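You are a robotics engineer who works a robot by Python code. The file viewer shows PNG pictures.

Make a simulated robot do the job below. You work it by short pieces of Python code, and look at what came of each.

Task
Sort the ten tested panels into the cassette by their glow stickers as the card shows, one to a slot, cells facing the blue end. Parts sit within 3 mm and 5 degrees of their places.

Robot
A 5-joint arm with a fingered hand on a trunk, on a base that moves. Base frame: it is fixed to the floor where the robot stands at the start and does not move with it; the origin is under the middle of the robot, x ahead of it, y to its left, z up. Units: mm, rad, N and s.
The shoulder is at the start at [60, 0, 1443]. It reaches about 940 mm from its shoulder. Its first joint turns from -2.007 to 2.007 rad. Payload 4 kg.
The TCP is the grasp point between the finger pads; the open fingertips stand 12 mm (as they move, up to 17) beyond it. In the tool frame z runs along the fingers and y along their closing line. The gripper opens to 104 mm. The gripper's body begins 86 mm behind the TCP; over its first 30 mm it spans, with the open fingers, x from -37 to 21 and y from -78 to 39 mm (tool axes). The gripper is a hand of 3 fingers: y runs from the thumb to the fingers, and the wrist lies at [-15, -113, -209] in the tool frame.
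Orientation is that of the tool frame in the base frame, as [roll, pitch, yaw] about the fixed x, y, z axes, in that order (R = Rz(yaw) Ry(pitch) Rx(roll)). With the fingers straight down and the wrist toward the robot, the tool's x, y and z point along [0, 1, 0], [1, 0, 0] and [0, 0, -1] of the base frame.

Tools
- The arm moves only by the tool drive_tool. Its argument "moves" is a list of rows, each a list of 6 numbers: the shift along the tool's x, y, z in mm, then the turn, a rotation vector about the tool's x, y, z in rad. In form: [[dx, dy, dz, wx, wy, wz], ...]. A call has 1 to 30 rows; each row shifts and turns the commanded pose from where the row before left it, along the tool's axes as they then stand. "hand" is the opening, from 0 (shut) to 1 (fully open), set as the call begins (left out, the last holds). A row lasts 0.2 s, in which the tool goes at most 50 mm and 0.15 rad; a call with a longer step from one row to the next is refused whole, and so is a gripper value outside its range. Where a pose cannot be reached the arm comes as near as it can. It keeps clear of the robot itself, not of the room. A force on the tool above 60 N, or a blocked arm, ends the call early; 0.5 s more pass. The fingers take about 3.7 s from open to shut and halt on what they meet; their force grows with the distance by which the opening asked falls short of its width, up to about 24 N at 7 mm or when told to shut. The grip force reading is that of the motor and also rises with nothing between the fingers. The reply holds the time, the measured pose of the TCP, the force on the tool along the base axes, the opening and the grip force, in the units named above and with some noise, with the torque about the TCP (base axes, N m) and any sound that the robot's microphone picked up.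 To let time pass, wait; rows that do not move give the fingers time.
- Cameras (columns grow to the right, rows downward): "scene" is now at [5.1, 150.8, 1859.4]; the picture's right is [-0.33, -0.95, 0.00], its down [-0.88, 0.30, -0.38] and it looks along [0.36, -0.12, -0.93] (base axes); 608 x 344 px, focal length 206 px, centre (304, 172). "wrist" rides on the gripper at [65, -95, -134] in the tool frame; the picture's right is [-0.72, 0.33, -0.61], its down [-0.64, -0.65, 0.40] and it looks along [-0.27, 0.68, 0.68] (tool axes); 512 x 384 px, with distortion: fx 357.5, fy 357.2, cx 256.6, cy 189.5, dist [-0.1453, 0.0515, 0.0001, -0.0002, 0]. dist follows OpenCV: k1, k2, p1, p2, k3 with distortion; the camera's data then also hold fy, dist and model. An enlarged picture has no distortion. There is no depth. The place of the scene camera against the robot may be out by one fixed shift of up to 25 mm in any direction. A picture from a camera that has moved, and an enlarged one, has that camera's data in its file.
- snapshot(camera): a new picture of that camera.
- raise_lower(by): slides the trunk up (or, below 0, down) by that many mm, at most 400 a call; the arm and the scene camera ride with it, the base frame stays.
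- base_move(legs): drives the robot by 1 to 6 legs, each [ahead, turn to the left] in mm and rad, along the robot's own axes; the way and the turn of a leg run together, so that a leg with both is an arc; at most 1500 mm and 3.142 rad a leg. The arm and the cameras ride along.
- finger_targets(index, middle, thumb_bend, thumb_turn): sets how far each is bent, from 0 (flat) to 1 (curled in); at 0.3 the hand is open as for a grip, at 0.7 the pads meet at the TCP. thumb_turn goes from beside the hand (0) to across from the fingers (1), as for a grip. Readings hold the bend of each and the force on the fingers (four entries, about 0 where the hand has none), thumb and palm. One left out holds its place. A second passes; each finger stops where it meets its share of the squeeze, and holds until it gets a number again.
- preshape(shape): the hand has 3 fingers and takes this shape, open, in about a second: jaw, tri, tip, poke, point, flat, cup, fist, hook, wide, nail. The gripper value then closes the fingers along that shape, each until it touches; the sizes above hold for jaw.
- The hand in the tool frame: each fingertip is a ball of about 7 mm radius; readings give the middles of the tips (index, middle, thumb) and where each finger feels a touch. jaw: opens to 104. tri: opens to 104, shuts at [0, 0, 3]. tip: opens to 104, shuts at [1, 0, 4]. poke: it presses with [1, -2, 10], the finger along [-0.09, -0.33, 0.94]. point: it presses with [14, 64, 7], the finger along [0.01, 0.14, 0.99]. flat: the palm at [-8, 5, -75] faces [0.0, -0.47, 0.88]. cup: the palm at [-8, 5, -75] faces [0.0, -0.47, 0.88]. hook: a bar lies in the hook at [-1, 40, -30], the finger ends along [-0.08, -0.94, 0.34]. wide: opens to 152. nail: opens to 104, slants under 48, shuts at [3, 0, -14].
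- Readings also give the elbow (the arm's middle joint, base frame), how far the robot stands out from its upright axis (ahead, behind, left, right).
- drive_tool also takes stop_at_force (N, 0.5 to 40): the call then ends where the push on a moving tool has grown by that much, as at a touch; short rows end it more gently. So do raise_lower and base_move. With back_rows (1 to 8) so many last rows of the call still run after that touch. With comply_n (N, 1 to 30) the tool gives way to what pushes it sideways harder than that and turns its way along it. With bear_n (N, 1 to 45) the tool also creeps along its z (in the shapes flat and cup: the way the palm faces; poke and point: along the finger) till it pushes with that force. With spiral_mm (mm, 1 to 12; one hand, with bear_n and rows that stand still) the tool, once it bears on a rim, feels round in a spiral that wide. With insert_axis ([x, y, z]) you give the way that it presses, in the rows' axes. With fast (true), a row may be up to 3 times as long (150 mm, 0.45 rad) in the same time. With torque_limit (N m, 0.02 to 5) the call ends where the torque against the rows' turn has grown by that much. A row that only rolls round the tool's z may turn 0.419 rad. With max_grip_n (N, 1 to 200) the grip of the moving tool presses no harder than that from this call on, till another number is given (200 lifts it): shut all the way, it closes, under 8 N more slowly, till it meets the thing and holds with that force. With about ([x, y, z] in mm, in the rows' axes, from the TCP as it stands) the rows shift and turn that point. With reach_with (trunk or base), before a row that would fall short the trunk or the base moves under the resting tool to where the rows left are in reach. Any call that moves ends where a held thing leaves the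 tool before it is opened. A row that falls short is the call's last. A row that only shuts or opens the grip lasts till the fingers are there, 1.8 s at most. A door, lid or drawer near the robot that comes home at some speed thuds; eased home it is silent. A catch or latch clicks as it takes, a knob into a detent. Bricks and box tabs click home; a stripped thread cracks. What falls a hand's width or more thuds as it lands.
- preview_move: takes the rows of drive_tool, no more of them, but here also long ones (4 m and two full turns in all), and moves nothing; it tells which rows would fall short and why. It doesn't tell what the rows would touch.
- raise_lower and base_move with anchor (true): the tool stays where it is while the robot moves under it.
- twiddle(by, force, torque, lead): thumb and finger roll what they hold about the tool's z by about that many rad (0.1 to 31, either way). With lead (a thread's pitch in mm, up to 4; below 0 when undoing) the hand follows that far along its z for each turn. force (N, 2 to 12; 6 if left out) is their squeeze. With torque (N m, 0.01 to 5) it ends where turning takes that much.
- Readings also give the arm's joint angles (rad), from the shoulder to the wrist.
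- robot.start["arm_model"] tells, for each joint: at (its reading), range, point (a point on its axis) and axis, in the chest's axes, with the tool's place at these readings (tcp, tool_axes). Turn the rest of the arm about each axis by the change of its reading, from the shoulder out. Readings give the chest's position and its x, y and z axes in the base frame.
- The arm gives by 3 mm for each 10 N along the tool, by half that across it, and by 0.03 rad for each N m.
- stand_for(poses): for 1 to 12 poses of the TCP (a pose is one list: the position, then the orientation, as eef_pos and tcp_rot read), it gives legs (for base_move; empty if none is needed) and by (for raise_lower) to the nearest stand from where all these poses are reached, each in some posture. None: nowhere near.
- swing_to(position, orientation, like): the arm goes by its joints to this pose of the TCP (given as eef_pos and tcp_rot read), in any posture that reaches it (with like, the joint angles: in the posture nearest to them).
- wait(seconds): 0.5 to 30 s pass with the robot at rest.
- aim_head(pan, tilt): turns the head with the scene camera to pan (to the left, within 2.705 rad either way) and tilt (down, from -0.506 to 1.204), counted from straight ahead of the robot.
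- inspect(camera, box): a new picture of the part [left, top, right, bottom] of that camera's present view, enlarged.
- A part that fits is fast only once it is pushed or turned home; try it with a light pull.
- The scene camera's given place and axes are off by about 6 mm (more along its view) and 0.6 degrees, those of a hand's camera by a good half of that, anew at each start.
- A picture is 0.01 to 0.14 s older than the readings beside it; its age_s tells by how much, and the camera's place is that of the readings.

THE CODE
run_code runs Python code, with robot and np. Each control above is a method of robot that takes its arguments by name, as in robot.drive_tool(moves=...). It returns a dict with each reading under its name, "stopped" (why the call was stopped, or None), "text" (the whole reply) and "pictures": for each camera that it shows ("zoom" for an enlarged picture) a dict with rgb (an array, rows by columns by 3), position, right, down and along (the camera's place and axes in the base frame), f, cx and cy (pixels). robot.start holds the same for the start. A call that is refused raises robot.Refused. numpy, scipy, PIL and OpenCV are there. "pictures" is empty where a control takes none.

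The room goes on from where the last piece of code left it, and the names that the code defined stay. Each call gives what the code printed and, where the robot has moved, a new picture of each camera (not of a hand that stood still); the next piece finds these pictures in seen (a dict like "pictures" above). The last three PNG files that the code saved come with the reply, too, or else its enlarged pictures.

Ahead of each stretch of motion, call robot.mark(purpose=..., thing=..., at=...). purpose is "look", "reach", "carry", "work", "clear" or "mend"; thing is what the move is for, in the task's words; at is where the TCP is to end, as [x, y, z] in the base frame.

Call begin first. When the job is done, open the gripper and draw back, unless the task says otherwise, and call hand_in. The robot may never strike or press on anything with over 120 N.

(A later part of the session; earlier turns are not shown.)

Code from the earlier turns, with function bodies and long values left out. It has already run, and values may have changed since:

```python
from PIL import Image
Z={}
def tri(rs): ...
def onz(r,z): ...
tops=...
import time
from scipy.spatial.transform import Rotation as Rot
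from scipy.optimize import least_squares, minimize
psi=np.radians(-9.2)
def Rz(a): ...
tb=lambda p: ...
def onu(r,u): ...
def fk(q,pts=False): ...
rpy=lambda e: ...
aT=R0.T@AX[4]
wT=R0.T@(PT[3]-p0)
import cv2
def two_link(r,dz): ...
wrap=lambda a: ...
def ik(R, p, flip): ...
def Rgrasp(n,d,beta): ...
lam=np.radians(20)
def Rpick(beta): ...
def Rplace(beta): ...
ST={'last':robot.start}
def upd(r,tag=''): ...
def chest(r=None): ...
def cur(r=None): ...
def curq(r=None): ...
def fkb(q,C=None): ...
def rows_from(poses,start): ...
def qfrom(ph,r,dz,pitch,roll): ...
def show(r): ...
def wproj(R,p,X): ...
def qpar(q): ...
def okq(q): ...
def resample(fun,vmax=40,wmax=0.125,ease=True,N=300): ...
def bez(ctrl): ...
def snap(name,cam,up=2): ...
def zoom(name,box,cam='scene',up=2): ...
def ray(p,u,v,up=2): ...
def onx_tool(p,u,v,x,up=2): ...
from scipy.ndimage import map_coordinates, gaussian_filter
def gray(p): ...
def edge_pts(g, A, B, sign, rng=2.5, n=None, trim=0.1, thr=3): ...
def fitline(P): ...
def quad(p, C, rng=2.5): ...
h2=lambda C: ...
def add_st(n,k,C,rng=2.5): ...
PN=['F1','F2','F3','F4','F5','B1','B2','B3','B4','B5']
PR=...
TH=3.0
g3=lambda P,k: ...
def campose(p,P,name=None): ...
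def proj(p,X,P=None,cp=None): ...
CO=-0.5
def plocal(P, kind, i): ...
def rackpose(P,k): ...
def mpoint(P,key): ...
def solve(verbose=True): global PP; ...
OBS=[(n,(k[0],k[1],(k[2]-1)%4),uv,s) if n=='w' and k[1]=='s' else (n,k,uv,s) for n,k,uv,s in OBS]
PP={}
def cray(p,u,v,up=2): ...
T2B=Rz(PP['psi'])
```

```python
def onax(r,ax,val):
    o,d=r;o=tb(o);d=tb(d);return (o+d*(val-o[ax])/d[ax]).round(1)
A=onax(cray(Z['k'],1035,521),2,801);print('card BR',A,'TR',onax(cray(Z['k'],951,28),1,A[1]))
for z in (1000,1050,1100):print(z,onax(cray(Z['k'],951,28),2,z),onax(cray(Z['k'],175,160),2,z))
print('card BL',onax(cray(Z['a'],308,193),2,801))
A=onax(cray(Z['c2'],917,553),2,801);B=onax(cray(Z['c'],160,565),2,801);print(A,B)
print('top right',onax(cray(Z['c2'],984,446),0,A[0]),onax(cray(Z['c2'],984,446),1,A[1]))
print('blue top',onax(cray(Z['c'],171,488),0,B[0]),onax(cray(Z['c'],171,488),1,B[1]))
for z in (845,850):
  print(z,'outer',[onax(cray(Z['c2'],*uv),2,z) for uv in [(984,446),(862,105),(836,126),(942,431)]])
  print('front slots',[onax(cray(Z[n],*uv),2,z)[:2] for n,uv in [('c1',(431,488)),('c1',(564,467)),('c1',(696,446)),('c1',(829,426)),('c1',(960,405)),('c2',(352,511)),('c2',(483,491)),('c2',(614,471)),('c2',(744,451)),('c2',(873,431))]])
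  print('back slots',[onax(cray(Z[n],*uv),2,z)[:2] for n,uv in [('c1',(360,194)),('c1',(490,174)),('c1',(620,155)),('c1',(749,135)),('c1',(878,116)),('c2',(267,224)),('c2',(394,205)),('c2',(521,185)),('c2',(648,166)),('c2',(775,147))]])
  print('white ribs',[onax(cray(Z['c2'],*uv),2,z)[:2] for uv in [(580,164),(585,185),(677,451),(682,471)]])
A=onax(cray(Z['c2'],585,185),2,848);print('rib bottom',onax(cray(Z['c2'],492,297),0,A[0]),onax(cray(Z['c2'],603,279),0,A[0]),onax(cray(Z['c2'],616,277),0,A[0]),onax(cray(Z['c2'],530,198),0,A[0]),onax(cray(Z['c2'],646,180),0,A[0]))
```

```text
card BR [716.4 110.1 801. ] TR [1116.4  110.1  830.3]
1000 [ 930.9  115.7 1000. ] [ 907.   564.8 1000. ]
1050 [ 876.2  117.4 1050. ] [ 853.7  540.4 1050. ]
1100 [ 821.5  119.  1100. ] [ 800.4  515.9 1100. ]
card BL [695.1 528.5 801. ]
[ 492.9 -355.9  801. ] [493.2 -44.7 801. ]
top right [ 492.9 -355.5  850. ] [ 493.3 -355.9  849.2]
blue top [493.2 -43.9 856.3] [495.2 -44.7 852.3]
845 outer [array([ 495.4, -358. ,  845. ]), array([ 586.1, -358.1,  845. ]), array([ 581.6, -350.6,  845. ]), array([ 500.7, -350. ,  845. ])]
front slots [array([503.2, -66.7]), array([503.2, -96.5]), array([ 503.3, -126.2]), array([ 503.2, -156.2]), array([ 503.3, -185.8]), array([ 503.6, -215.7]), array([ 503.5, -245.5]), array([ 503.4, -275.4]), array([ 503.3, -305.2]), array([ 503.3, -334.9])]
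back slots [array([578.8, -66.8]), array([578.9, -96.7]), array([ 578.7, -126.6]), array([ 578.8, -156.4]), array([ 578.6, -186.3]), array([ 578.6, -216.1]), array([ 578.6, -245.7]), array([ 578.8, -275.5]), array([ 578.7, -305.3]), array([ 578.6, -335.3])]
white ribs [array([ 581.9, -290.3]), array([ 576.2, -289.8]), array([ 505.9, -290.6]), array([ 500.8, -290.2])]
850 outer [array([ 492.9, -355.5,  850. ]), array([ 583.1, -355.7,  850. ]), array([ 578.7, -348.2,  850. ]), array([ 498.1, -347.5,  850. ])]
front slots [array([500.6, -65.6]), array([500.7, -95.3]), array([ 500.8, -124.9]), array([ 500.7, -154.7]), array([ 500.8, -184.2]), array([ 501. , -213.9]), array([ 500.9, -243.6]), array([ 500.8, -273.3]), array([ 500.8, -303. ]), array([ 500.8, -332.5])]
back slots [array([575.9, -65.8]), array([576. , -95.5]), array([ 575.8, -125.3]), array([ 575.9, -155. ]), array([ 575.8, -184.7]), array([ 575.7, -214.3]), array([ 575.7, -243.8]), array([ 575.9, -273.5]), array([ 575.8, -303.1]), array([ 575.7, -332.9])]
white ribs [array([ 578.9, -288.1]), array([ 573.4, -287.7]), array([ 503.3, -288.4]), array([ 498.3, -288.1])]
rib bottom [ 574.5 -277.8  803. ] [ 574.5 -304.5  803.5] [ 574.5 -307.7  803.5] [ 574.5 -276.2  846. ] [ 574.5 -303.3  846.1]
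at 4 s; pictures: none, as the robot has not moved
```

```python
print([onax(cray(Z['l1'],*uv),0,405) for uv in [(630,187),(312,498)]],[onax(cray(Z['s1'],*uv),2,0) for uv in [(255,570),(255,505),(195,582)]])
lam=PP['lam']
SLOTV=lambda s:-65.6-29.65*(s-1)
def wa_pick(k,b):
    n=np.array([np.cos(lam),0,-np.sin(lam)]);d=np.array([-np.sin(lam),0,-np.cos(lam)]);R=Rgrasp(n,d,b)
    return np.array([PP['u'+k[0]],PP['v'+k],PP['zt']])+7*d+R@wT,R@aT
def wa_place(s,b):
    R=Rgrasp(np.array([0,1.,0]),np.array([0,0,-1.]),b);return np.array([538.5,SLOTV(s),878])+R@wT,-R@aT
def arc(P,s,t):
    c=s*np.sinc(t/2/np.pi);return np.array([P[0]+c*np.cos(P[2]+t/2),P[1]+c*np.sin(P[2]+t/2),P[2]+t])
def clear(P):
    P=np.atleast_2d(P);u,v,h=P.T;c,s=np.cos(h),np.sin(h);out=[]
    for x,y in((-35,125),(-35,-125)): out.append(370-(u+c*x-s*y))
    for y,r in ((0,292),(226,100),(-226,100)):
        uu=u-s*y;vv=v+c*y;du=np.maximum(400-uu,0)
        out+= [np.hypot(du,510-vv)-r,np.hypot(du,-515-vv)-r]
    return np.array(out)
def plan(seq,P0,beta,x0=None,bfree=0,rmaxp=545,marg=30,first='pick'):
    n=len(seq)
    bs=np.radians(np.arange(5,56,5.));tabs=[]
    for k,s in seq:
        for fn,key in((wa_pick,k),(wa_place,s)):
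            W=[fn(key,b) for b in bs];tabs.append(np.polyfit(bs,np.array([[w[0],w[1],np.arctan2(a[1],a[0])] for w,a in W]),5))
    tabs=np.array(tabs);isp=np.arange(2*n)%2==0;act=np.ones(2*n,bool)
    if first!='pick':act[0]=False
    def geo(x):
        s=x[:2*n]*100*act;t=x[2*n:4*n]/3*act;b=np.repeat(beta+x[4*n:]/10,2)
        h=P0[2]+np.cumsum(t);c=s*np.sinc(t/2/np.pi);P=np.c_[P0[0]+np.cumsum(c*np.cos(h-t/2)),P0[1]+np.cumsum(c*np.sin(h-t/2)),h]
        T=np.einsum('ik,ikj->ij',b[:,None]**np.arange(5,-1,-1),tabs)
        du=T[:,0]-P[:,0]-60*np.cos(h);dv=T[:,1]-P[:,1]-60*np.sin(h);ph=T[:,2]
        return P,-np.sin(ph)*du+np.cos(ph)*dv,np.cos(ph)*du+np.sin(ph)*dv,ph-h,s,t,b
    def ineq(x):
        P,lat,r,az,*_=geo(x)
        rmin=np.where(isp,130+130/(1+np.exp(-(np.degrees(az)-46)/6)),270)
        return np.r_[(clear(P)[:,act].ravel()-marg)/100,((r-rmin)/100)[act],((np.where(isp,560,rmaxp)-r)/100)[act],(1.65-np.abs(az))[act]]
    def cost(x): return np.sum((x[:2*n]**2+x[2*n:4*n]**2+0.003)**0.4)+0.3*np.sum(x[4*n:]**2)
    if x0 is None: x0=np.r_[np.tile([-1.,1.],n),np.zeros(3*n)];x0[0]=1.5
    s=minimize(cost,x0,method='SLSQP',bounds=[(-8,8)]*(4*n)+[(-bfree*10-1e-6,bfree*10+1e-6)]*n,constraints=[{'type':'eq','fun':lambda x:geo(x)[1][act]/100},{'type':'ineq','fun':ineq}],options={'maxiter':400})
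    return s,geo(s.x)
def pplan(seq,G):
    P,lat,r,az,s,t,b=G
    for i in range(len(P)): print(seq[i//2][i%2],'leg %.0f %.1f'%(s[i],np.degrees(t[i])),'P %.0f %.0f %.1f'%(P[i,0],P[i,1],np.degrees(P[i,2])),'r %.0f az %.0f lat %.1f beta %.1f clr %.0f'%(r[i],np.degrees(az[i]),lat[i],np.degrees(b[i]),clear(P[i]).min()))
def basepose(r=None):
    Rc,pc=chest(r);return np.r_[tb(pc)[:2],np.arctan2(Rc[1,0],Rc[0,0])-np.arctan2(T2B[1,0],T2B[0,0])]
seq=list(zip(['F3','B2','B4','F5','F1','B5','F4','B3','B1','F2'],range(10,0,-1)))
for b in (15,20,25,30,35):
    t0=time.time();s,G=plan(seq,basepose(),np.radians(b));print(b,s.success,s.fun,np.abs(G[4]).sum(),np.degrees(np.abs(G[5]).sum()),time.time()-t0)
    if b==25:pplan(seq,G)
```

```text
[array([ 405. , -515. ,  671.5]), array([ 405. , -514.4,  316.7])] [array([414.8, 527.6,   0. ]), array([448.9, 525. ,   0. ]), array([413.9, 558.9,  -0. ])]
15 False 52.275695671352054 5165.102295791833 789.8213438688255 5.129361867904663
20 False 39.66506824636875 4122.6791538450625 442.5911984467065 3.823734760284424
25 False 28.534729023547694 2829.2602402898283 299.61072836072606 7.35162353515625
F3 leg 126 -18.4 P 125 1 -8.4 r 286 az 49 lat -22.4 beta 25.0 clr 262
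10 leg 186 6.7 P 310 -15 -1.7 r 507 az -59 lat 26.2 beta 25.0 clr 91
B2 leg -136 -5.8 P 175 -4 -7.4 r 434 az 49 lat -17.5 beta 25.0 clr 214
9 leg 148 -2.5 P 321 -27 -9.9 r 458 az -51 lat 41.7 beta 25.0 clr 62
B4 leg 2 28.1 P 323 -26 18.2 r 194 az 23 lat -70.5 beta 25.0 clr 41
8 leg -2 0.5 P 321 -27 18.7 r 459 az -79 lat 43.5 beta 25.0 clr 42
F5 leg -92 -2.9 P 233 -54 15.8 r 98 az 25 lat -75.2 beta 25.0 clr 136
7 leg 100 -9.9 P 332 -35 5.8 r 408 az -67 lat 56.9 beta 25.0 clr 60
F1 leg -330 -24.2 P 6 0 -18.4 r 512 az 60 lat 51.9 beta 25.0 clr 337
6 leg 361 18.4 P 361 -57 -0.0 r 343 az -61 lat 59.7 beta 25.0 clr 44
B5 leg 12 1.0 P 373 -57 0.9 r 122 az 40 lat -72.4 beta 25.0 clr 30
5 leg 2 -0.9 P 375 -57 -0.0 r 311 az -61 lat 61.6 beta 25.0 clr 30
F4 leg -459 77.1 P 43 -322 77.1 r 487 az -36 lat 13.0 beta 25.0 clr 98
4 leg 458 -48.0 P 310 34 29.1 r 425 az -90 lat 80.9 beta 25.0 clr 30
B3 leg 65 -30.6 P 372 49 -1.5 r 182 az 43 lat -5.4 beta 25.0 clr 30
3 leg -32 -4.9 P 340 51 -6.4 r 365 az -54 lat 71.9 beta 25.0 clr 51
B1 leg -174 7.0 P 166 60 0.6 r 456 az 41 lat -4.6 beta 25.0 clr 215
2 leg 138 12.8 P 303 77 13.4 r 398 az -74 lat 97.4 beta 25.0 clr 72
F2 leg -4 0.1 P 299 76 13.4 r 155 az 28 lat 90.7 beta 25.0 clr 76
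1 leg -2 -0.0 P 297 75 13.4 r 374 az -74 lat 117.9 beta 25.0 clr 78
30 False 34.499810282636645 3296.505098128812 469.4734998846696 2.183154582977295
35 False 32.99973845337251 2843.4294269697216 481.19542242063204 9.058654546737671
at 4 s; pictures: none, as the robot has not moved
```

```python
def hand_T(beta,delta,dth=9.0):
    # tool pose in panel frame (x left, y cell side, z down); dth = depth of thumb ball centre under the top edge
    R=Rgrasp(np.array([0,1.,0]),np.array([0,0,1.]),beta)
    return R,np.array([delta,TH/2,dth])-R@np.array([0,0,3.0])
PP['H']=80
p=Z['w1s'];Rt,pt=cur(p['rd']);ims=[]
for dl in (0,15):
    row=[]
    for b in (20,35):
        im=p['rgb'].copy();Rh,ph_=hand_T(np.radians(b),dl)
        tf=lambda X:pt+Rt@(Rh.T@(np.array(X)-ph_))
        for kind,col in (('f',(255,0,0)),('s',(255,255,0))):
            cv2.polylines(im,[np.int32(np.round([proj(p,tf(plocal(PP,kind,i))) for i in range(4)]))],True,col,1)
        for x in (40,-40): cv2.polylines(im,[np.int32(np.round([proj(p,tf([x,y,85])) for y in np.linspace(-100,200,12)]))],False,(0,255,255),1)
        row.append(im)
    ims.append(np.hstack(row))
Image.fromarray(np.vstack(ims)).save('ov.png')
for z in (1380,1400,1420): print('column',z,[onz(cray(Z['t2'],*uv),z).round() for uv in [(530,472),(942,298),(1055,488),(632,413),(810,342)]])
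```

```text
column 1380 [array([ -52.,  112., 1380.]), array([ -52., -136., 1380.]), array([-150., -137., 1380.]), array([ -45.,   51., 1380.]), array([ -47.,  -55., 1380.])]
column 1400 [array([ -49.,  114., 1400.]), array([ -49., -124., 1400.]), array([-143., -126., 1400.]), array([ -43.,   55., 1400.]), array([ -44.,  -47., 1400.])]
column 1420 [array([ -47.,  115., 1420.]), array([ -46., -113., 1420.]), array([-136., -114., 1420.]), array([ -40.,   59., 1420.]), array([ -42.,  -39., 1420.])]
at 4 s; pictures: ov.png
```

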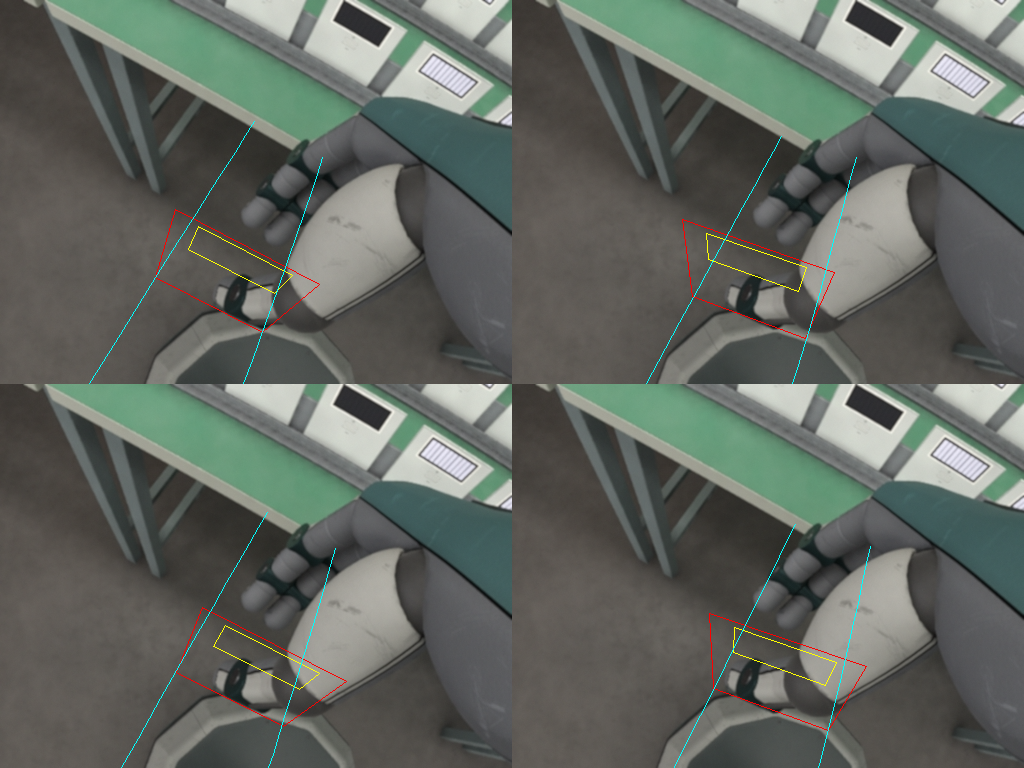

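```python
def clear(P):
    P=np.atleast_2d(P);u,v,h=P.T;c,s=np.cos(h),np.sin(h);out=[]
    for x,y in((-42,118),(-42,-118)): out.append(368-(u+c*x-s*y))
    for y,r in ((0,295),(226,85),(-226,85)):
        uu=u-s*y;vv=v+c*y;du=np.maximum(402-uu,0)
        out+= [np.hypot(du,520-vv)-r,np.hypot(du,-515-vv)-r]
    return np.array(out)
MARG=28
def varc(P,s,t):
    c=s*np.sinc(t/2/np.pi);return np.c_[P[:,0]+c*np.cos(P[:,2]+t/2),P[:,1]+c*np.sin(P[:,2]+t/2),P[:,2]+t]
def rminf(az): return 70+190/(1+np.exp(-(np.degrees(az)-46)/5))
NODES=[]  # arrays: parent id, s, t, tag, beta, delta
class S_:
    def __init__(s,P,c,i): s.P,s.c,s.i=P,c,i
def newn(par,s,t,tag=-1,b=0,d=0):
    k=len(NODES);NODES.append((par,s,t,tag,b,d));return k*100000+np.arange(len(par))
def prune(P,c,N,win=900):
    o=np.argsort(c);o=o[c[o]<c[o[0]]+win] if len(o) else o
    key=(np.round(P[o,0]/20)*1000+np.round(P[o,1]/20))*1000+np.round(P[o,2]/0.15)
    _,ix=np.unique(key,return_index=True);return o[np.sort(ix)][:N]
def okpath(P,s,t):
    k=np.ones(len(P),bool)
    for f in (1,0.66,0.33):
        j=np.where(k)[0];k[j]=clear(varc(P[j],s[j]*f,t[j]*f)).min(0)>MARG-(0 if f==1 else 6)
    return k
def cat(L,N,win=900):
    P=np.vstack([x.P for x in L]);c=np.concatenate([x.c for x in L]);i=np.concatenate([x.i for x in L]);o=prune(P,c,N,win);return S_(P[o],c[o],i[o])
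lc=lambda s,t:np.hypot(s,250*t)+100
def expand(S,N=1500):
    ss,tt=np.meshgrid(np.arange(-300,201,50.),np.radians(np.arange(-90,91,15.)));n=ss.size
    P=np.repeat(S.P,n,0);s=np.tile(ss.ravel(),len(S.P));t=np.tile(tt.ravel(),len(S.P));c=np.repeat(S.c,n)+lc(s,t);i=np.repeat(S.i,n)
    k=okpath(P,s,t);Q=varc(P[k],s[k],t[k]);o=prune(Q,c[k],N)
    return S_(Q[o],c[k][o],newn(i[k][o],s[k][o],t[k][o]))
def final(S,w,a,ispick,tag,b,d,N=60,tol=7):
    ph=np.arctan2(a[1],a[0]);tt=np.radians(np.arange(-90,91,5.));n=len(tt)
    def lr(Q):
        du=w[0]-Q[:,0]-60*np.cos(Q[:,2]);dv=w[1]-Q[:,1]-60*np.sin(Q[:,2]);return -np.sin(ph)*du+np.cos(ph)*dv,np.cos(ph)*du+np.sin(ph)*dv
    P=np.repeat(S.P,n,0);t=np.tile(tt,len(S.P));l0=lr(varc(P,0*t,t))[0];l1=lr(varc(P,0*t+1,t))[0];s=-l0/(l1-l0+1e-12)
    c=np.repeat(S.c,n)+lc(s,t);i=np.repeat(S.i,n)
    z=np.abs(lr(S.P)[0])<tol
    P=np.vstack([P,S.P[z]]);s=np.r_[s,np.zeros(z.sum())];t=np.r_[t,np.zeros(z.sum())];c=np.r_[c,S.c[z]];i=np.r_[i,S.i[z]]
    Q=varc(P,s,t);r=lr(Q)[1];az=ph-Q[:,2]
    k=np.where((np.abs(s)<600)&(np.abs(az)<1.7)&(r<(560 if ispick else 530))&(r>(rminf(az) if ispick else 260)))[0]
    k=k[okpath(P[k],s[k],t[k])];o=k[prune(Q[k],c[k],N,500)]
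    return S_(Q[o],c[o],newn(i[o],s[o],t[o],tag,b,d))
def waP(k,b,d):
    w,a=wa_pick(k,b);return w+np.array([0,d,0]),a
def waC(s,b,d):
    w,a=wa_place(s,b);return w+np.array([-d,0,0]),a
CL={10:'N',9:'N',8:'S',7:'S',6:'S',5:'P',4:'P',3:'P',2:'P',1:'P'}
GR=dict(zip(PN,'SPNPSPNPSP'))
def search(P0,left,slot0,BS=(18,22,26,30,34,38),DS=(0,8,16)):
    NODES.clear();lay={frozenset(left):S_(np.array([P0]),np.zeros(1),np.array([-1]))}
    for sl in range(slot0,0,-1):
        nx={}
        for rem,S in lay.items():
            E=expand(S);U=cat([S,E,expand(S_(E.P[:600],E.c[:600],E.i[:600]))],2000)
            for k in rem:
                if GR[k]!=CL[sl]: continue
                for b in np.radians(BS):
                    for d in DS:
                        A=final(U,*waP(k,b,d),True,k,b,d,N=40)
                        if not len(A.c): continue
                        A.c=A.c+0.5*d*d+0.6*(np.degrees(b)-24)**2
                        B=final(cat([A,expand(A,900)],900),*waC(sl,b,d),False,sl,b,d)
                        if len(B.c): nx.setdefault(rem-{k},[]).append(B)
        lay={k:cat(v,150,600) for k,v in nx.items()}
        print(sl,{''.join(sorted(set(left)-k)):round(v.c[0]) for k,v in lay.items()})
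    S=list(lay.values())[0];i=S.i[0];out=[]
    while i>=0:
        par,s,t,tag,b,d=NODES[i//100000];j=i%100000;out.append((s[j],t[j],tag,b,d));i=par[j]
    out=out[::-1];P=np.array(P0)
    for s,t,tag,b,d in out:
        P=arc(P,s,t);print(tag,'leg %.0f %.0f'%(s,np.degrees(t)),'P %.0f %.0f %.0f'%(P[0],P[1],np.degrees(P[2])),'b %.0f d %.0f'%(np.degrees(b),d) if tag!=-1 else '')
    return out
t0=time.time();PL=search(basepose(),PN,10,BS=(18,24,30,36),DS=(0,14));print(time.time()-t0)
```

```text
10 {'F3': 532, 'B2': 533}
9 {'B2F3': 729}
8 {'B2B4F3': 1112, 'B2F1F3': 1430, 'B2F3F5': 2113}
7 {'B2B4F1F3': 1791, 'B2B4F3F5': 2311, 'B2F1F3F5': 2815}
6 {'B2B4F1F3F5': 3210}
5 {'B1B2B4F1F3F5': 3438, 'B2B4F1F2F3F5': 3716, 'B2B4F1F3F4F5': 3867, 'B2B4B5F1F3F5': 5016, 'B2B3B4F1F3F5': 3418}
4 {'B1B2B4F1F2F3F5': 3880, 'B1B2B4F1F3F4F5': 4376, 'B1B2B4B5F1F3F5': 5173, 'B1B2B3B4F1F3F5': 3861, 'B2B3B4F1F2F3F5': 4007, 'B2B4F1F2F3F4F5': 4524, 'B2B4B5F1F2F3F5': 5365, 'B2B4B5F1F3F4F5': 5800, 'B2B3B4F1F3F4F5': 3986, 'B2B3B4B5F1F3F5': 5386}
3 {'B1B2B3B4F1F2F3F5': 4213, 'B1B2B4F1F2F3F4F5': 4778, 'B1B2B3B4F1F3F4F5': 4716, 'B1B2B4B5F1F2F3F5': 5489, 'B1B2B4B5F1F3F4F5': 5921, 'B1B2B3B4B5F1F3F5': 5501, 'B2B3B4F1F2F3F4F5': 4759, 'B2B3B4B5F1F2F3F5': 5659, 'B2B4B5F1F2F3F4F5': 6080, 'B2B3B4B5F1F3F4F5': 6923}
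2 {'B1B2B3B4F1F2F3F4F5': 4967, 'B1B2B3B4B5F1F2F3F5': 5821, 'B1B2B4B5F1F2F3F4F5': 6182, 'B1B2B3B4B5F1F3F4F5': 7041, 'B2B3B4B5F1F2F3F4F5': 7223}
1 {'B1B2B3B4B5F1F2F3F4F5': 7392}
F3 leg 177 -30 P 173 -16 -20 b 30 d 0
10 leg 136 35 P 306 -21 15 b 30 d 0
B2 leg 0 0 P 306 -21 15 b 36 d 0
9 leg -12 10 P 295 -26 25 b 36 d 0
-1 leg -100 45 P 229 -98 70 
F5 leg -192 0 P 163 -278 70 b 24 d 0
-1 leg 150 0 P 215 -137 70 
8 leg 215 -70 P 380 -21 0 b 24 d 0
B4 leg 0 0 P 380 -21 0 b 24 d 14
7 leg 0 0 P 380 -21 0 b 24 d 14
-1 leg -100 -15 P 281 -8 -15 
F1 leg -227 -20 P 77 87 -35 b 30 d 0
6 leg 310 40 P 370 9 5 b 30 d 0
B3 leg 0 0 P 370 9 5 b 30 d 14
5 leg 0 0 P 370 9 5 b 30 d 14
-1 leg -200 60 P 214 -101 65 
B5 leg -255 5 P 116 -337 70 b 18 d 14
-1 leg 200 30 P 133 -140 100 
4 leg 439 -85 P 348 198 15 b 18 d 14
-1 leg -250 75 P 207 13 90 
F4 leg -211 5 P 216 -198 95 b 30 d 14
-1 leg 150 0 P 203 -48 95 
3 leg 243 -65 P 309 156 30 b 30 d 14
F2 leg 0 0 P 309 156 30 b 30 d 0
2 leg 34 -20 P 341 167 10 b 30 d 0
B1 leg 0 0 P 341 167 10 b 30 d 14
1 leg 0 0 P 341 167 10 b 30 d 14
34.34408640861511
at 4 s; pictures: none, as the robot has not moved
```

```python
def chestof(P):
    return T2B@Rz(P[2]),T2B@np.array([P[0],P[1],chest()[1][2]])
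def ikb(R,p,flip,C=None):
    Rc,pc=C or chest();return ik(Rc.T@R,Rc.T@(p-pc),flip)
def pickpose(k,b,d,up=0,dth=10):
    Rp,tp=rackpose(PP,k);Rh,th=hand_T(b,d,dth-up);return Rp@Rh,Rp@th+tp
def go(poses,purpose,thing,start=None,check=True,**kw):
    rows=rows_from(poses,start or ST.get('cmd') or cur())
    if check:
        t=robot.preview_move(moves=rows[:30])['text']
        if 'every row' not in t: print(t);raise Exception('not reachable')
    robot.mark(purpose=purpose,thing=thing,at=[round(float(x),1) for x in poses[-1][1]])
    for i in range(0,len(rows),30):
        r=upd(robot.drive_tool(moves=rows[i:i+30],**kw),thing)
        if r['stopped']: break
    ST['cmd']=poses[-1] if not r['stopped'] else None
    R,p=cur();print('rows',len(rows),'stopped',r['stopped'],'err',tb(p-poses[-1][1]).round(1),np.degrees(tb(Rot.from_matrix(R@poses[-1][0].T).as_rotvec())).round(2),'F',tb(r['force']).round(1),'open',r['opening'],r.get('sound',''))
    return r
def bmove(legs,purpose,thing):
    P=basepose()
    for s,t in legs:P=arc(P,s,t)
    Rc,pc=chest();R2,p2=chestof(P);at_=R2@Rc.T@(cur()[1]-pc)+p2
    robot.mark(purpose=purpose,thing=thing,at=[round(float(x),1) for x in at_])
    r=upd(robot.base_move(legs=[[float(s),float(t)] for s,t in legs]),'base');ST['cmd']=None
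    Q=basepose();print('base stopped',r['stopped'],'at',Q[:2].round(1),np.degrees(Q[2]).round(2),'off',(Q-P)[:2].round(1),np.degrees(Q[2]-P[2]).round(2),'clock',r['clock']);return r
leg=(177,np.radians(-30));P1=arc(basepose(),*leg);beta=np.radians(30)
q,lat=ikb(*pickpose('F3',beta,0,70),False,chestof(P1));print(np.degrees(q),lat,qpar(q))
a=qpar(curq());b=qpar(q);m=(a+b)/2;m[1]+=25;f=bez([a,m,b])
poses=resample(lambda t:fkb(qfrom(*f(t))));print([tb(p).round().tolist() for R,p in poses])
print(robot.preview_move(moves=rows_from(poses,cur()))['text'])
```

```text
[-65.266  74.561 121.931 -50.678  59.04 ] -14.816795208808855 [   1.139  272.311 -296.304    2.545    1.03 ]
[[218.0, 274.0, 943.0], [213.0, 298.0, 944.0], [200.0, 332.0, 944.0], [180.0, 361.0, 946.0], [155.0, 386.0, 947.0], [134.0, 400.0, 949.0], [123.0, 406.0, 949.0]]
every row is in reach
fingertips at the last pose, as now bent (base frame): [[211.0, 392.0, 943.0], [215.0, 378.0, 935.0], [172.0, 372.0, 953.0]]
at 4 s; pictures: scene, wrist
```

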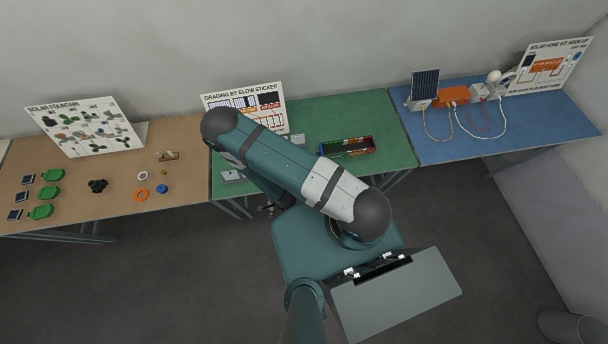

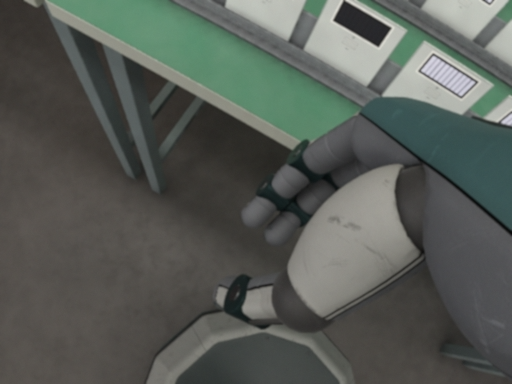

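```python
R,p=cur();print([(p+R@np.array(t)).round() for t in ST['last']['fingertips']])
r=bmove([leg],'reach','NO GLOW panel, front rack');show(r)
```

```text
[array([282., 225., 933.]), array([279., 209., 926.]), array([239., 225., 949.])]
base stopped None at [175.1 -15.3] -19.91 off [1.7 0.4] 0.07 clock 5.9
{'stopped': None, 'clock': 5.9, 'eef_pos': [506.4, 13.0, 942.7], 'tcp_rot': [-2.705, -0.322, 0.767], 'force': [-0.5, -0.7, 0.7], 'torque': [0.0, 0.0, -0.01], 'opening': 32.5, 'gripper_force': 0.1, 'finger forces': [0.1, 0.0, 0.0, 0.0, 0.0, 0.0], 'fingertips': [[6.2, 22.5, 3.7], [-11.2, 24.0, 4.8], [0.2, -23.1, 3.5]], 'joint angles': [-0.698, 1.3, 0.0, 2.299, 0.0, -0.84, 1.016], 'robot x, y, heading': [171.6, -47.3, -0.521], 'chest position': [169.8, -45.6, 1443.9]} hd -29.93
at 6 s; pictures: scene, wrist
```

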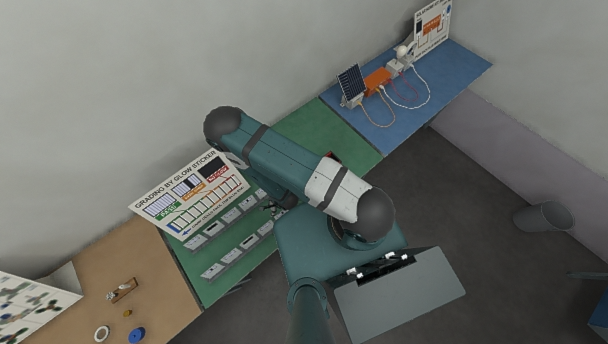

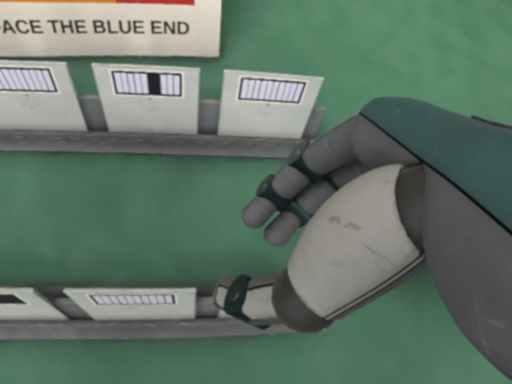

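```python
CNT=[0]
def zoom_on(cam,X,pad=10,name=None,minw=0,up=0):
    p=robot.snapshot(camera=cam)['pictures'][cam];p['rd']=ST['last'];p['cam']=cam
    U=proj(p,X);h,w=p['rgb'].shape[:2];lo=U.min(0)-pad;hi=U.max(0)+pad
    if hi[0]-lo[0]<minw: c=(hi[0]+lo[0])/2;lo[0]=c-minw/2;hi[0]=c+minw/2
    CNT[0]+=1;name=name or '%s%d'%(cam[0]+'z',CNT[0])
    zoom(name,[max(0,lo[0]),max(0,lo[1]),min(w,hi[0]),min(h,hi[1])],cam,up=up);return name
def shift_search(p,C,R=14):
    g=gaussian_filter(gray(p),0.7);pts=[];ns=[]
    for i in range(4):
        A,B=C[i],C[(i+1)%4];t=(B-A)/np.linalg.norm(B-A)
        for f in np.linspace(0.1,0.9,14): pts.append(A+(B-A)*f);ns.append([t[1],-t[0]])
    pts=np.array(pts);ns=np.array(ns);sh=np.array([(x,y) for x in range(-R,R+1) for y in range(-R,R+1)],float)
    sm=lambda k:map_coordinates(g,[(pts[None]+sh[:,None]+k*ns[None])[...,1],(pts[None]+sh[:,None]+k*ns[None])[...,0]],order=1,mode='nearest')
    return sh[np.argmax((sm(1.5)-sm(-1.5)).sum(1))]
def look_st(cam,keys,pad=12):
    n=zoom_on(cam,[mpoint(PP,(k,'s',i)) for k in keys for i in range(4)],pad)
    for k in keys:
        C=proj(Z[n],[mpoint(PP,(k,'s',i)) for i in range(4)]);s=shift_search(Z[n],C);print('shift',s,end=' ');add_st(n,k,C+s)
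    return n
def overlay(n,polys=(),up=2,out=None,obs=True):
    p=Z[n];im=cv2.resize(p['rgb'],None,fx=up,fy=up,interpolation=cv2.INTER_CUBIC)
    T=lambda U:np.int32(np.round(((np.array(U)+0.5)*up-0.5)*16))
    for X,col in polys: cv2.polylines(im,[T(proj(p,X))],len(X)>2,col,1,cv2.LINE_AA,4)
    if obs:
      for o in OBS:
        if o[0]==n: cv2.circle(im,tuple(map(int,T(o[2]))),40,(255,0,255),1,cv2.LINE_AA,4)
    Image.fromarray(im).save((out or n)+'.png')
rackpolys=lambda ks=PN:[([mpoint(PP,(k,kind,i)) for i in range(4)],col) for k in ks for kind,col in (('f',(255,0,0)),('s',(255,255,0)))]
ns=[look_st('wrist',['B4','B5']),look_st('wrist',['F4'],25),look_st('scene',['F1','F2','F3'],4),look_st('scene',['B1','B2','B3'],4)]
solve()
for n in ns[1:]:overlay(n,rackpolys())
```

```text
shift [  6. -10.] wz1 B4 0.55
shift [ 6. -9.] wz1 B5 0.76
shift [ 10. -14.] wz2 F4 2.19
shift [13. -6.] sz3 F1 0.67
shift [12. -5.] sz3 F2 0.38
shift [11. -5.] sz3 F3 1.14
shift [14. -5.] sz4 B1 0.78
shift [13. -5.] sz4 B2 0.72
shift [12. -5.] sz4 B3 0.6
rms 2.17 psi -0.188±0.001; lam 0.2715±0.003; zt 893.1±1; uF 482.3±0.7; uB 642.6±1; W 79.77±0.3; sw 52.79±0.1; sh 24.01±0.09; so 4.223±0.2; vF1 467.5±2; vF2 369.3±2; vF3 270.3±1; vF4 171.6±1; vF5 73.61±0.9; vB1 465.9±2; vB2 367.4±2; vB3 269.1±1; vB4 171.7±1; vB5 73.36±0.9; ss0 27.13±4; sp0 -1.062±4; sr0 0.006472±0.0008; wp0 0.8549±1; wr0 -0.007457±0.001; ss1 8.688±4; sp1 -1.898±4; sr1 0.02484±0.001; wp1 -4.444±0.7; wr1 0.00957±0.0009; ss2 29.04±6; sp2 -2.04±6; sr2 0.02909±0.001; wp2 -5.399±0.7; wr2 0.005832±0.0007
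[('w', ('F1', 's', 1), [-0.3, -1.1]), ('w', ('F1', 's', 2), [-0.2, -1.3]), ('w1z', ('F3', 's', 0), [0.1, -3.5]), ('w1z', ('F3', 's', 1), [0.6, -2.0]), ('w1z', ('F3', 's', 2), [-0.4, -1.1]), ('w1z', ('F3', 's', 3), [-0.9, -2.5]), ('w1z', ('F4', 's', 0), [0.1, -1.0]), ('w1z', ('F4', 's', 2), [-1.1, 0.2]), ('a', ('F1', 's', 0), [0.2, 1.1]), ('a', ('F1', 's', 1), [0.3, 0.9]), ('a', ('F2', 's', 0), [0.6, 1.0]), ('a', ('F3', 's', 0), [1.1, 0.2]), ('a', ('F3', 's', 1), [1.3, 0.1]), ('a', ('F3', 's', 2), [1.1, 0.3]), ('a', ('F4', 's', 0), [1.5, 0.3]), ('a', ('F4', 's', 1), [1.2, 0.4]), ('a', ('F4', 's', 3), [1.1, -0.2]), ('b', ('B5', 's', 1), [-1.0, 0.2]), ('b', ('B5', 's', 2), [-1.1, -0.4]), ('w', ('F2', 'm', 0), [-0.7, -3.6]), ('w1z', ('F3', 'm', 0), [-0.1, -3.7]), ('wz1', ('B4', 's', 1), [1.0, 0.0]), ('wz1', ('B4', 's', 2), [0.5, 1.0]), ('wz1', ('B5', 's', 1), [0.9, 1.4]), ('wz1', ('B5', 's', 2), [0.2, 2.1]), ('wz1', ('B5', 's', 3), [-0.3, 1.4]), ('sz3', ('F1', 's', 0), [1.5, 0.3]), ('sz3', ('F3', 's', 0), [-0.5, -1.0]), ('sz3', ('F3', 's', 1), [-0.9, -1.3]), ('sz3', ('F3', 's', 2), [-0.8, -1.1]), ('sz3', ('F3', 's', 3), [-0.3, -0.9]), ('sz4', ('B1', 's', 0), [0.3, 1.2]), ('sz4', ('B3', 's', 1), [-1.2, -0.4]), ('sz4', ('B3', 's', 2), [-1.6, -0.8]), ('sz4', ('B3', 's', 3), [-1.2, -0.4])]
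at 6 s; pictures: wz2.png, sz3.png, sz4.png
```

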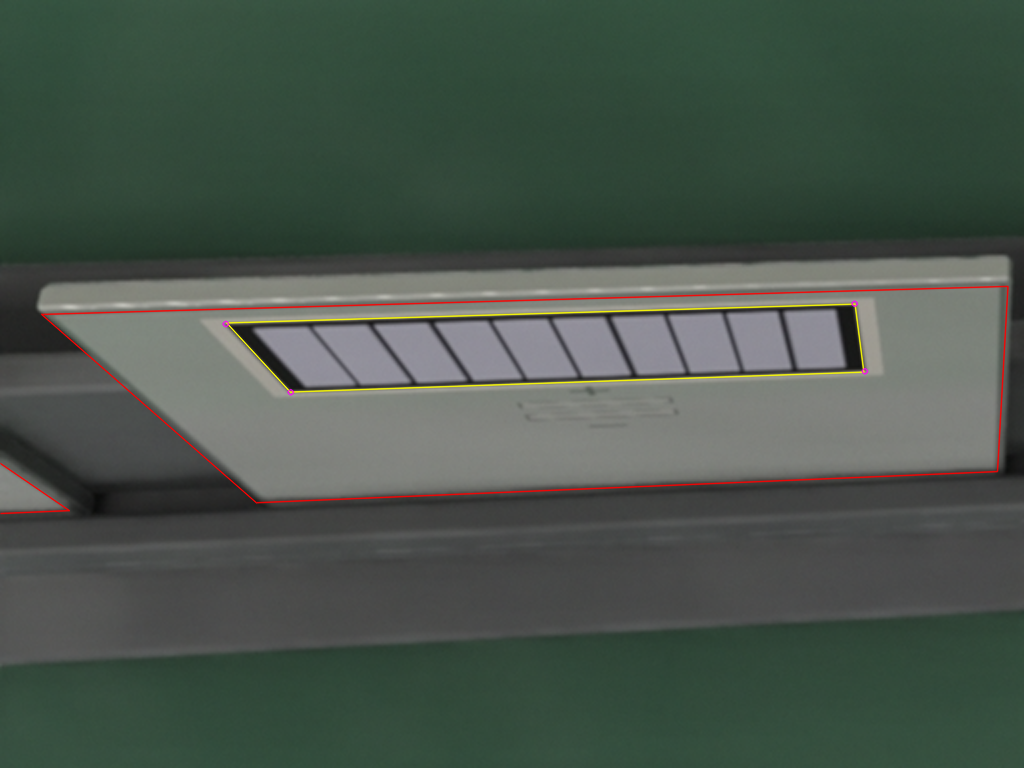

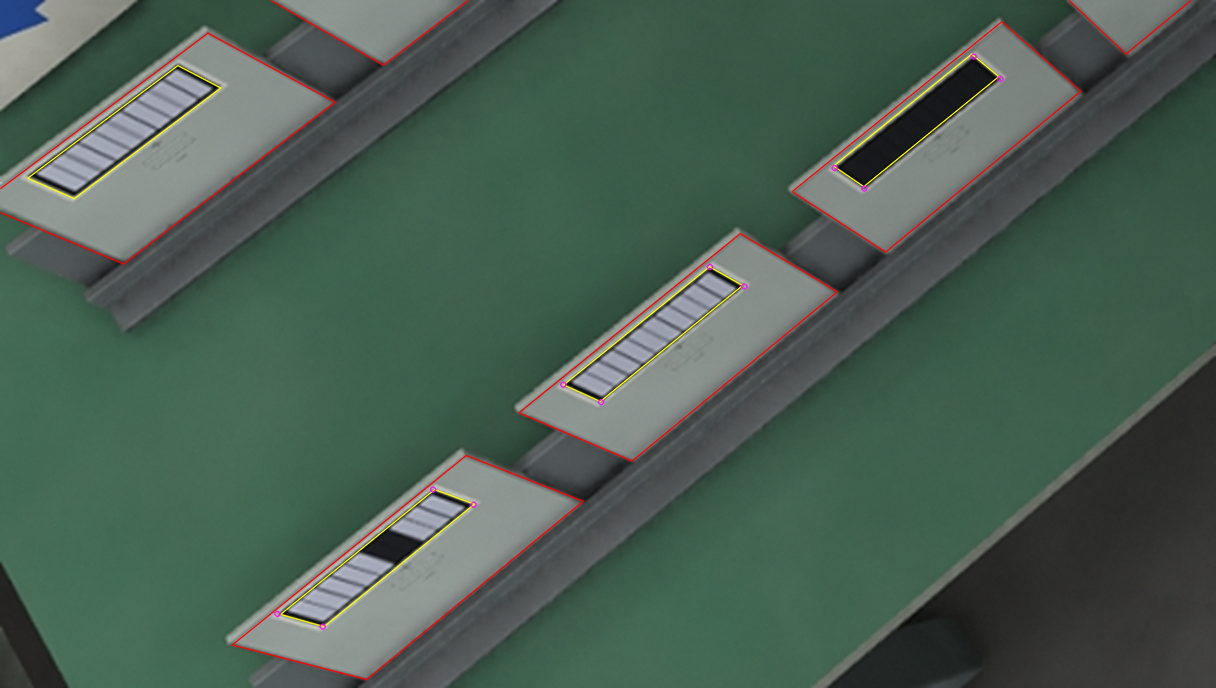

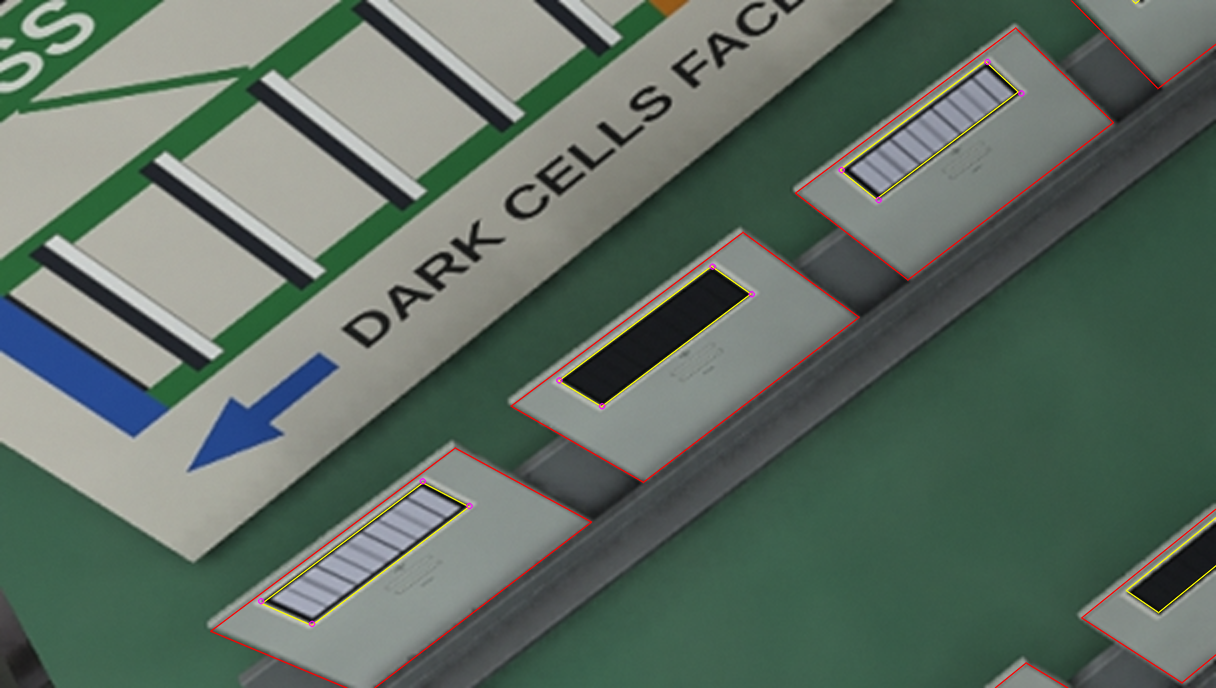

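```python
BSTOPS=[0.0,5.0]  # clock values from which a new base stop holds
def bidx(p): return int(np.searchsorted(BSTOPS,p['rd']['clock'],side='right')-1)
MODE={'world':False}
def campose(p,P,name=None):
    R=Rot.from_matrix(np.column_stack([p['right'],p['down'],p['along']])).as_matrix() if 'R' not in p else p['R'];p['R']=R
    o=np.array(p['position'],float)
    if p['cam']=='wrist': o=o+R@g3(P,'wp');R=R@Rot.from_rotvec(g3(P,'wr')).as_matrix()
    else: o=o+R@g3(P,'sp')+(np.eye(3) if MODE['world'] else np.array(p['rd']['chest axes']).T)@g3(P,'ss');R=R@Rot.from_rotvec(g3(P,'sr')).as_matrix()
    k='n%s_%.1f'%(p['cam'][0],p['rd']['clock'])
    if k+'p0' in P: o=o+g3(P,k+'p');R=Rot.from_rotvec(g3(P,k+'r')).as_matrix()@R
    k='od%d_'%bidx(p)
    if k+'0' in P:
        c=np.array(p['rd']['chest position']);Q=Rz(P[k+'2']);o=Q@(o-c)+c+np.array([P[k+'0'],P[k+'1'],0]);R=Q@R
    return R,o
PR['H']=(80,0.5)
MODE['world']=True;solve()
MODE['world']=False
PR['od1_0']=(0,8);PR['od1_1']=(0,8);PR['od1_2']=(0,0.02);solve()
```

```text
rms 0.65 psi -0.1784±0.0009; lam 0.2646±0.002; zt 891±1; uF 480.9±0.7; uB 641.7±1; W 79.77±0.3; sw 52.74±0.1; sh 23.81±0.09; so 4.175±0.1; vF1 463.9±2; vF2 365.5±1; vF3 267.2±1; vF4 168.9±1; vF5 70.23±0.8; vB1 463.9±2; vB2 365.6±2; vB3 267.2±1; vB4 168.8±1; vB5 70.2±0.9; ss0 8.944±0.5; sp0 -2.808±1; sr0 0.01851±0.0008; wp0 -0.154±1; wr0 0.001545±0.001; ss1 -10.63±0.5; sp1 -0.3826±2; sr1 0.004551±0.001; wp1 0.7549±0.7; wr1 0.003267±0.0008; ss2 16.96±6; sp2 -2.36±5; sr2 0.01877±0.0008; wp2 -4.417±0.6; wr2 0.002454±0.0006; H 80±0.5
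[]
rms 2.18 psi -0.1873±0.001; lam 0.272±0.003; zt 894.3±2; uF 477.3±3; uB 635.1±4; W 78.55±0.8; sw 51.99±0.5; sh 23.6±0.2; so 4.138±0.2; vF1 462.8±4; vF2 366.1±3; vF3 268.7±2; vF4 171.6±2; vF5 74.97±2; vB1 461.4±4; vB2 364.3±3; vB3 267.6±2; vB4 171.6±2; vB5 74.8±2; ss0 27.61±5; sp0 -0.904±4; sr0 0.007249±0.0009; wp0 2.107±2; wr0 -0.007769±0.001; ss1 6.127±5; sp1 -1.725±4; sr1 0.02214±0.002; wp1 -2.34±1; wr1 0.008347±0.001; ss2 15.32±9; sp2 -0.6599±6; sr2 0.02812±0.001; wp2 -3.45±2; wr2 0.003945±0.001; H 80±0.5; od1_0 -3.176±2; od1_1 3.468±1; od1_2 -0.00164±0.0007
[('w', ('F1', 's', 1), [-0.2, -1.0]), ('w', ('F1', 's', 2), [-0.1, -1.3]), ('w', ('B1', 's', 0), [0.2, 0.9]), ('w1z', ('F3', 's', 0), [0.1, -3.6]), ('w1z', ('F3', 's', 1), [0.6, -2.0]), ('w1z', ('F3', 's', 2), [-0.3, -1.2]), ('w1z', ('F3', 's', 3), [-0.9, -2.7]), ('w1z', ('F4', 's', 0), [0.0, -1.1]), ('w1z', ('F4', 's', 2), [-1.2, 0.2]), ('a', ('F1', 's', 0), [0.2, 1.0]), ('a', ('F2', 's', 0), [0.5, 1.0]), ('a', ('F3', 's', 0), [0.9, 0.2]), ('a', ('F3', 's', 1), [1.2, 0.1]), ('a', ('F3', 's', 2), [1.0, 0.3]), ('a', ('F4', 's', 0), [1.3, 0.4]), ('a', ('F4', 's', 1), [1.0, 0.4]), ('a', ('F4', 's', 3), [0.9, -0.2]), ('b', ('B5', 's', 2), [-1.0, -0.4]), ('w', ('F2', 'm', 0), [-0.7, -3.2]), ('w1z', ('F3', 'm', 0), [-0.1, -3.8]), ('wz1', ('B4', 's', 1), [1.0, -0.0]), ('wz1', ('B5', 's', 1), [0.9, 1.2]), ('wz1', ('B5', 's', 2), [0.3, 1.8]), ('wz1', ('B5', 's', 3), [-0.3, 1.2]), ('sz3', ('F1', 's', 0), [1.7, 0.3]), ('sz3', ('F3', 's', 0), [-0.5, -1.2]), ('sz3', ('F3', 's', 1), [-0.9, -1.5]), ('sz3', ('F3', 's', 2), [-0.8, -1.3]), ('sz3', ('F3', 's', 3), [-0.2, -1.1]), ('sz4', ('B1', 's', 0), [0.3, 1.5]), ('sz4', ('B1', 's', 1), [0.0, 1.0]), ('sz4', ('B1', 's', 3), [-0.1, 1.1]), ('sz4', ('B3', 's', 0), [-1.0, -0.0]), ('sz4',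 ('B3', 's', 1), [-1.4, -0.4]), ('sz4', ('B3', 's', 2), [-1.7, -0.8]), ('sz4', ('B3', 's', 3), [-1.3, -0.4])]
at 6 s; pictures: none, as the robot has not moved
```

```python
MODE['world']=True;TH=2.5
PR['od1_0']=(0,1);PR['od1_1']=(0,1);PR['od1_2']=(0,0.002);PR['W']=(80,0.2)
def addnoise(n,sp=0.3,sr=0.001):
    p=Z[n];k='n%s_%.1f'%(p['cam'][0],p['rd']['clock'])
    for i in range(3):PR[k+'p%d'%i]=(0,sp);PR[k+'r%d'%i]=(0,sr)
for n in ('w','w1z','wz1','sz3'):addnoise(n)
solve();T2B=Rz(PP['psi']);lam=PP['lam']
from scipy.optimize import brentq
def onplane(k,b,up,C=None,dth=10):
    d=brentq(lambda d:ikb(*pickpose(k,b,d,up,dth),False,C)[1],-300,300);return d,pickpose(k,b,d,up,dth)
beta=brentq(lambda b:onplane('F3',b,0)[0],0.2,0.8);print(np.degrees(beta),[onplane('F3',beta,u)[0] for u in (0,15,30,60)])
def joinpath(ctrl): 
    f=bez(ctrl);return lambda t:fkb(qfrom(*f(t)))
a=qpar(curq());b=qpar(ikb(*onplane('F3',beta,32)[1],False)[0]);m=qpar(ikb(*onplane('F3',beta,80)[1],False)[0]);m[0]=b[0]
m0=(a+m)/2;m0[1]+=25
poses=resample(joinpath([a,m0,m,b]));print([tb(p).round().tolist() for R,p in poses])
r=go(poses,'reach','NO GLOW panel, front rack',hand=0.22)
```

```text
rms 0.57 psi -0.1758±0.002; lam 0.2644±0.002; zt 888.3±2; uF 481.3±1; uB 642.2±1; W 79.9±0.2; sw 52.76±0.2; sh 23.8±0.1; so 4.305±0.1; vF1 464.6±2; vF2 366.2±2; vF3 267.8±2; vF4 169.5±2; vF5 70.88±2; vB1 464.7±2; vB2 366.3±2; vB3 267.8±2; vB4 169.4±2; vB5 70.86±2; ss0 8.132±2; sp0 -0.1687±2; sr0 0.0199±0.001; wp0 -1.979±2; wr0 0.001803±0.001; ss1 -7.063±2; sp1 -0.6303±3; sr1 0.003387±0.002; wp1 1.771±0.9; wr1 0.00127±0.001; ss2 13.85±6; sp2 -1.68±5; sr2 0.0162±0.002; wp2 -2.406±2; wr2 0.0001313±0.001; H 80±0.5; od1_0 0.4848±0.8; od1_1 0.06792±0.7; od1_2 1.393e-05±0.0008; nw_0.0p0 0.003472±0.3; nw_0.0r0 -0.0004568±0.0009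; nw_0.0p1 0.009853±0.3; nw_0.0r1 0.0006692±0.0009; nw_0.0p2 -0.02975±0.3; nw_0.0r2 -9.451e-05±0.0009; nw_3.7p0 -0.04956±0.3; nw_3.7r0 8.298e-05±0.0009; nw_3.7p1 -0.01639±0.3; nw_3.7r1 -0.0007785±0.001; nw_3.7p2 0.3408±0.3; nw_3.7r2 -0.0004196±0.0009; nw_5.9p0 0.03646±0.3; nw_5.9r0 -0.0004147±0.0009; nw_5.9p1 0.005419±0.3; nw_5.9r1 0.0002227±0.0009; nw_5.9p2 -0.3076±0.3; nw_5.9r2 0.0006376±0.0009; ns_5.9p0 0.006422±0.3; ns_5.9r0 0.0008836±0.0009; ns_5.9p1 0.0006889±0.3; ns_5.9r1 -0.001222±0.0009; ns_5.9p2 0.1054±0.3; ns_5.9r2 -0.0006063±0.0008
[]
29.977978698519582 [0.0, 3.8907572184518813, 7.78151443690399, 15.56302887380798]
[[502.0, 112.0, 944.0], [512.0, 134.0, 945.0], [520.0, 167.0, 947.0], [522.0, 200.0, 948.0], [517.0, 234.0, 946.0], [505.0, 264.0, 939.0], [493.0, 276.0, 923.0], [489.0, 275.0, 912.0]]
rows 8 stopped None err [0.4 1.7 1. ] [ 0.03 -0.02  0.2 ] F [-0.4  0.   0.8] open 22.3
at 8 s; pictures: scene, wrist
```

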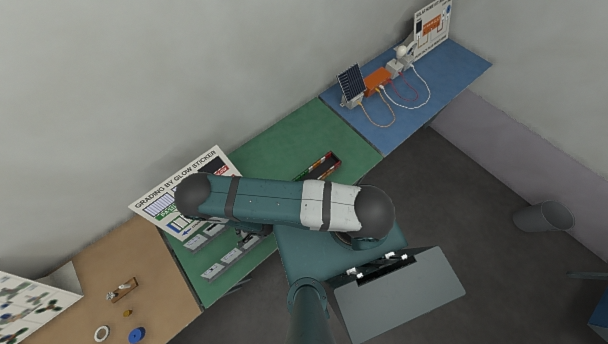

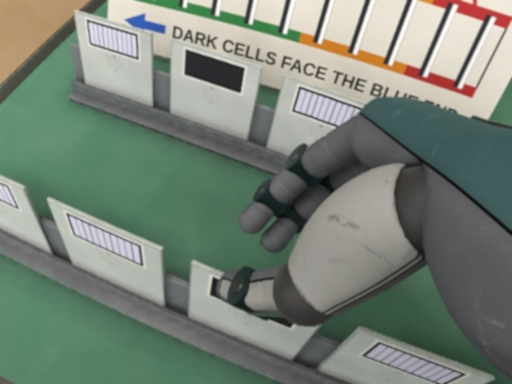

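```python
import io,contextlib
def solve(verbose=True):
    global PP
    ks=list(PR);x0=np.array([PP.get(k,PR[k][0]) for k in ks],float);mu=np.array([PR[k][0] for k in ks]);sg=np.array([PR[k][1] for k in ks])
    keys=list({o[1] for o in OBS});ki={k:i for i,k in enumerate(keys)};G={}
    for o in OBS:G.setdefault(o[0],[]).append(o)
    GG={n:([ki[o[1]] for o in L],np.array([o[2] for o in L]),np.array([[o[3]] for o in L])) for n,L in G.items()};order=[o for L in G.values() for o in L]
    def res(x):
        P=dict(zip(ks,x));M=np.array([mpoint(P,k) for k in keys])
        return np.concatenate([((proj(Z[n],M[i],cp=campose(Z[n],P))-uv)/s).ravel() for n,(i,uv,s) in GG.items()]+[(x-mu)/sg]+[f(P) for f in EXTRA])
    s=least_squares(res,x0,x_scale=sg,loss='soft_l1',f_scale=2.5);PP=dict(zip(ks,s.x));sd=np.sqrt(np.diag(np.linalg.inv(s.jac.T@s.jac)))
    e=res(s.x)[:2*len(OBS)].reshape(-1,2)
    if verbose:
        print('rms',np.sqrt((e**2).mean()).round(2),'; '.join('%s %.4g±%.1g'%(k,PP[k],d) for k,d in zip(ks,sd) if k[0]!='n'))
        print([(o[0],o[1],(x*o[3]).round(1).tolist()) for o,x in zip(order,e) if np.abs(x).max()>3])
EXTRA=[]
ns=[look_st('wrist',['B1','B2']),look_st('wrist',['F2'],25),look_st('wrist',['F4'],25)];addnoise(ns[0])
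solve()
overlay(ns[2],rackpolys())
n=zoom_on('wrist',[mpoint(PP,('F3','f',i)) for i in range(4)]+[cur()[1]+cur()[0]@[0,40,0]],15);overlay(n,rackpolys());print(n)
n=zoom_on('scene',[T2B@[u,v,z] for u in(495,590) for v in (-360,-130) for z in (800,850)],1,up=2);print(n,ST['last']['fingertips'])
```

```text
shift [-2.  5.] wz5 B1 0.72
shift [-2.  5.] wz5 B2 0.44
shift [-3.  7.] wz6 F2 0.72
shift [-4.  6.] wz7 F4 1.06
rms 0.56 psi -0.1746±0.002; lam 0.2632±0.002; zt 887.3±2; uF 481.6±1; uB 642.6±1; W 79.92±0.2; sw 52.77±0.1; sh 23.79±0.07; so 4.332±0.1; vF1 464.9±2; vF2 366.4±1; vF3 268±1; vF4 169.4±1; vF5 70.83±1; vB1 465.1±2; vB2 366.5±1; vB3 268±1; vB4 169.5±1; vB5 70.85±1; ss0 8.189±2; sp0 0.5772±2; sr0 0.01972±0.001; wp0 -2.345±2; wr0 0.002226±0.001; ss1 -7.204±2; sp1 -0.4993±3; sr1 0.00222±0.001; wp1 2.058±0.8; wr1 0.0004983±0.001; ss2 13.59±6; sp2 -1.762±5; sr2 0.01505±0.002; wp2 -2.033±1; wr2 -0.001237±0.001; H 80±0.5; od1_0 1.074±0.7; od1_1 0.2147±0.6; od1_2 -0.0002988±0.0008
[]
wz8
sz9 [[5.9, 18.1, 3.7], [-10.9, 17.5, 4.0], [-0.4, -18.7, 2.5]]
at 8 s; pictures: wz7.png, wz8.png, sz9.png
```

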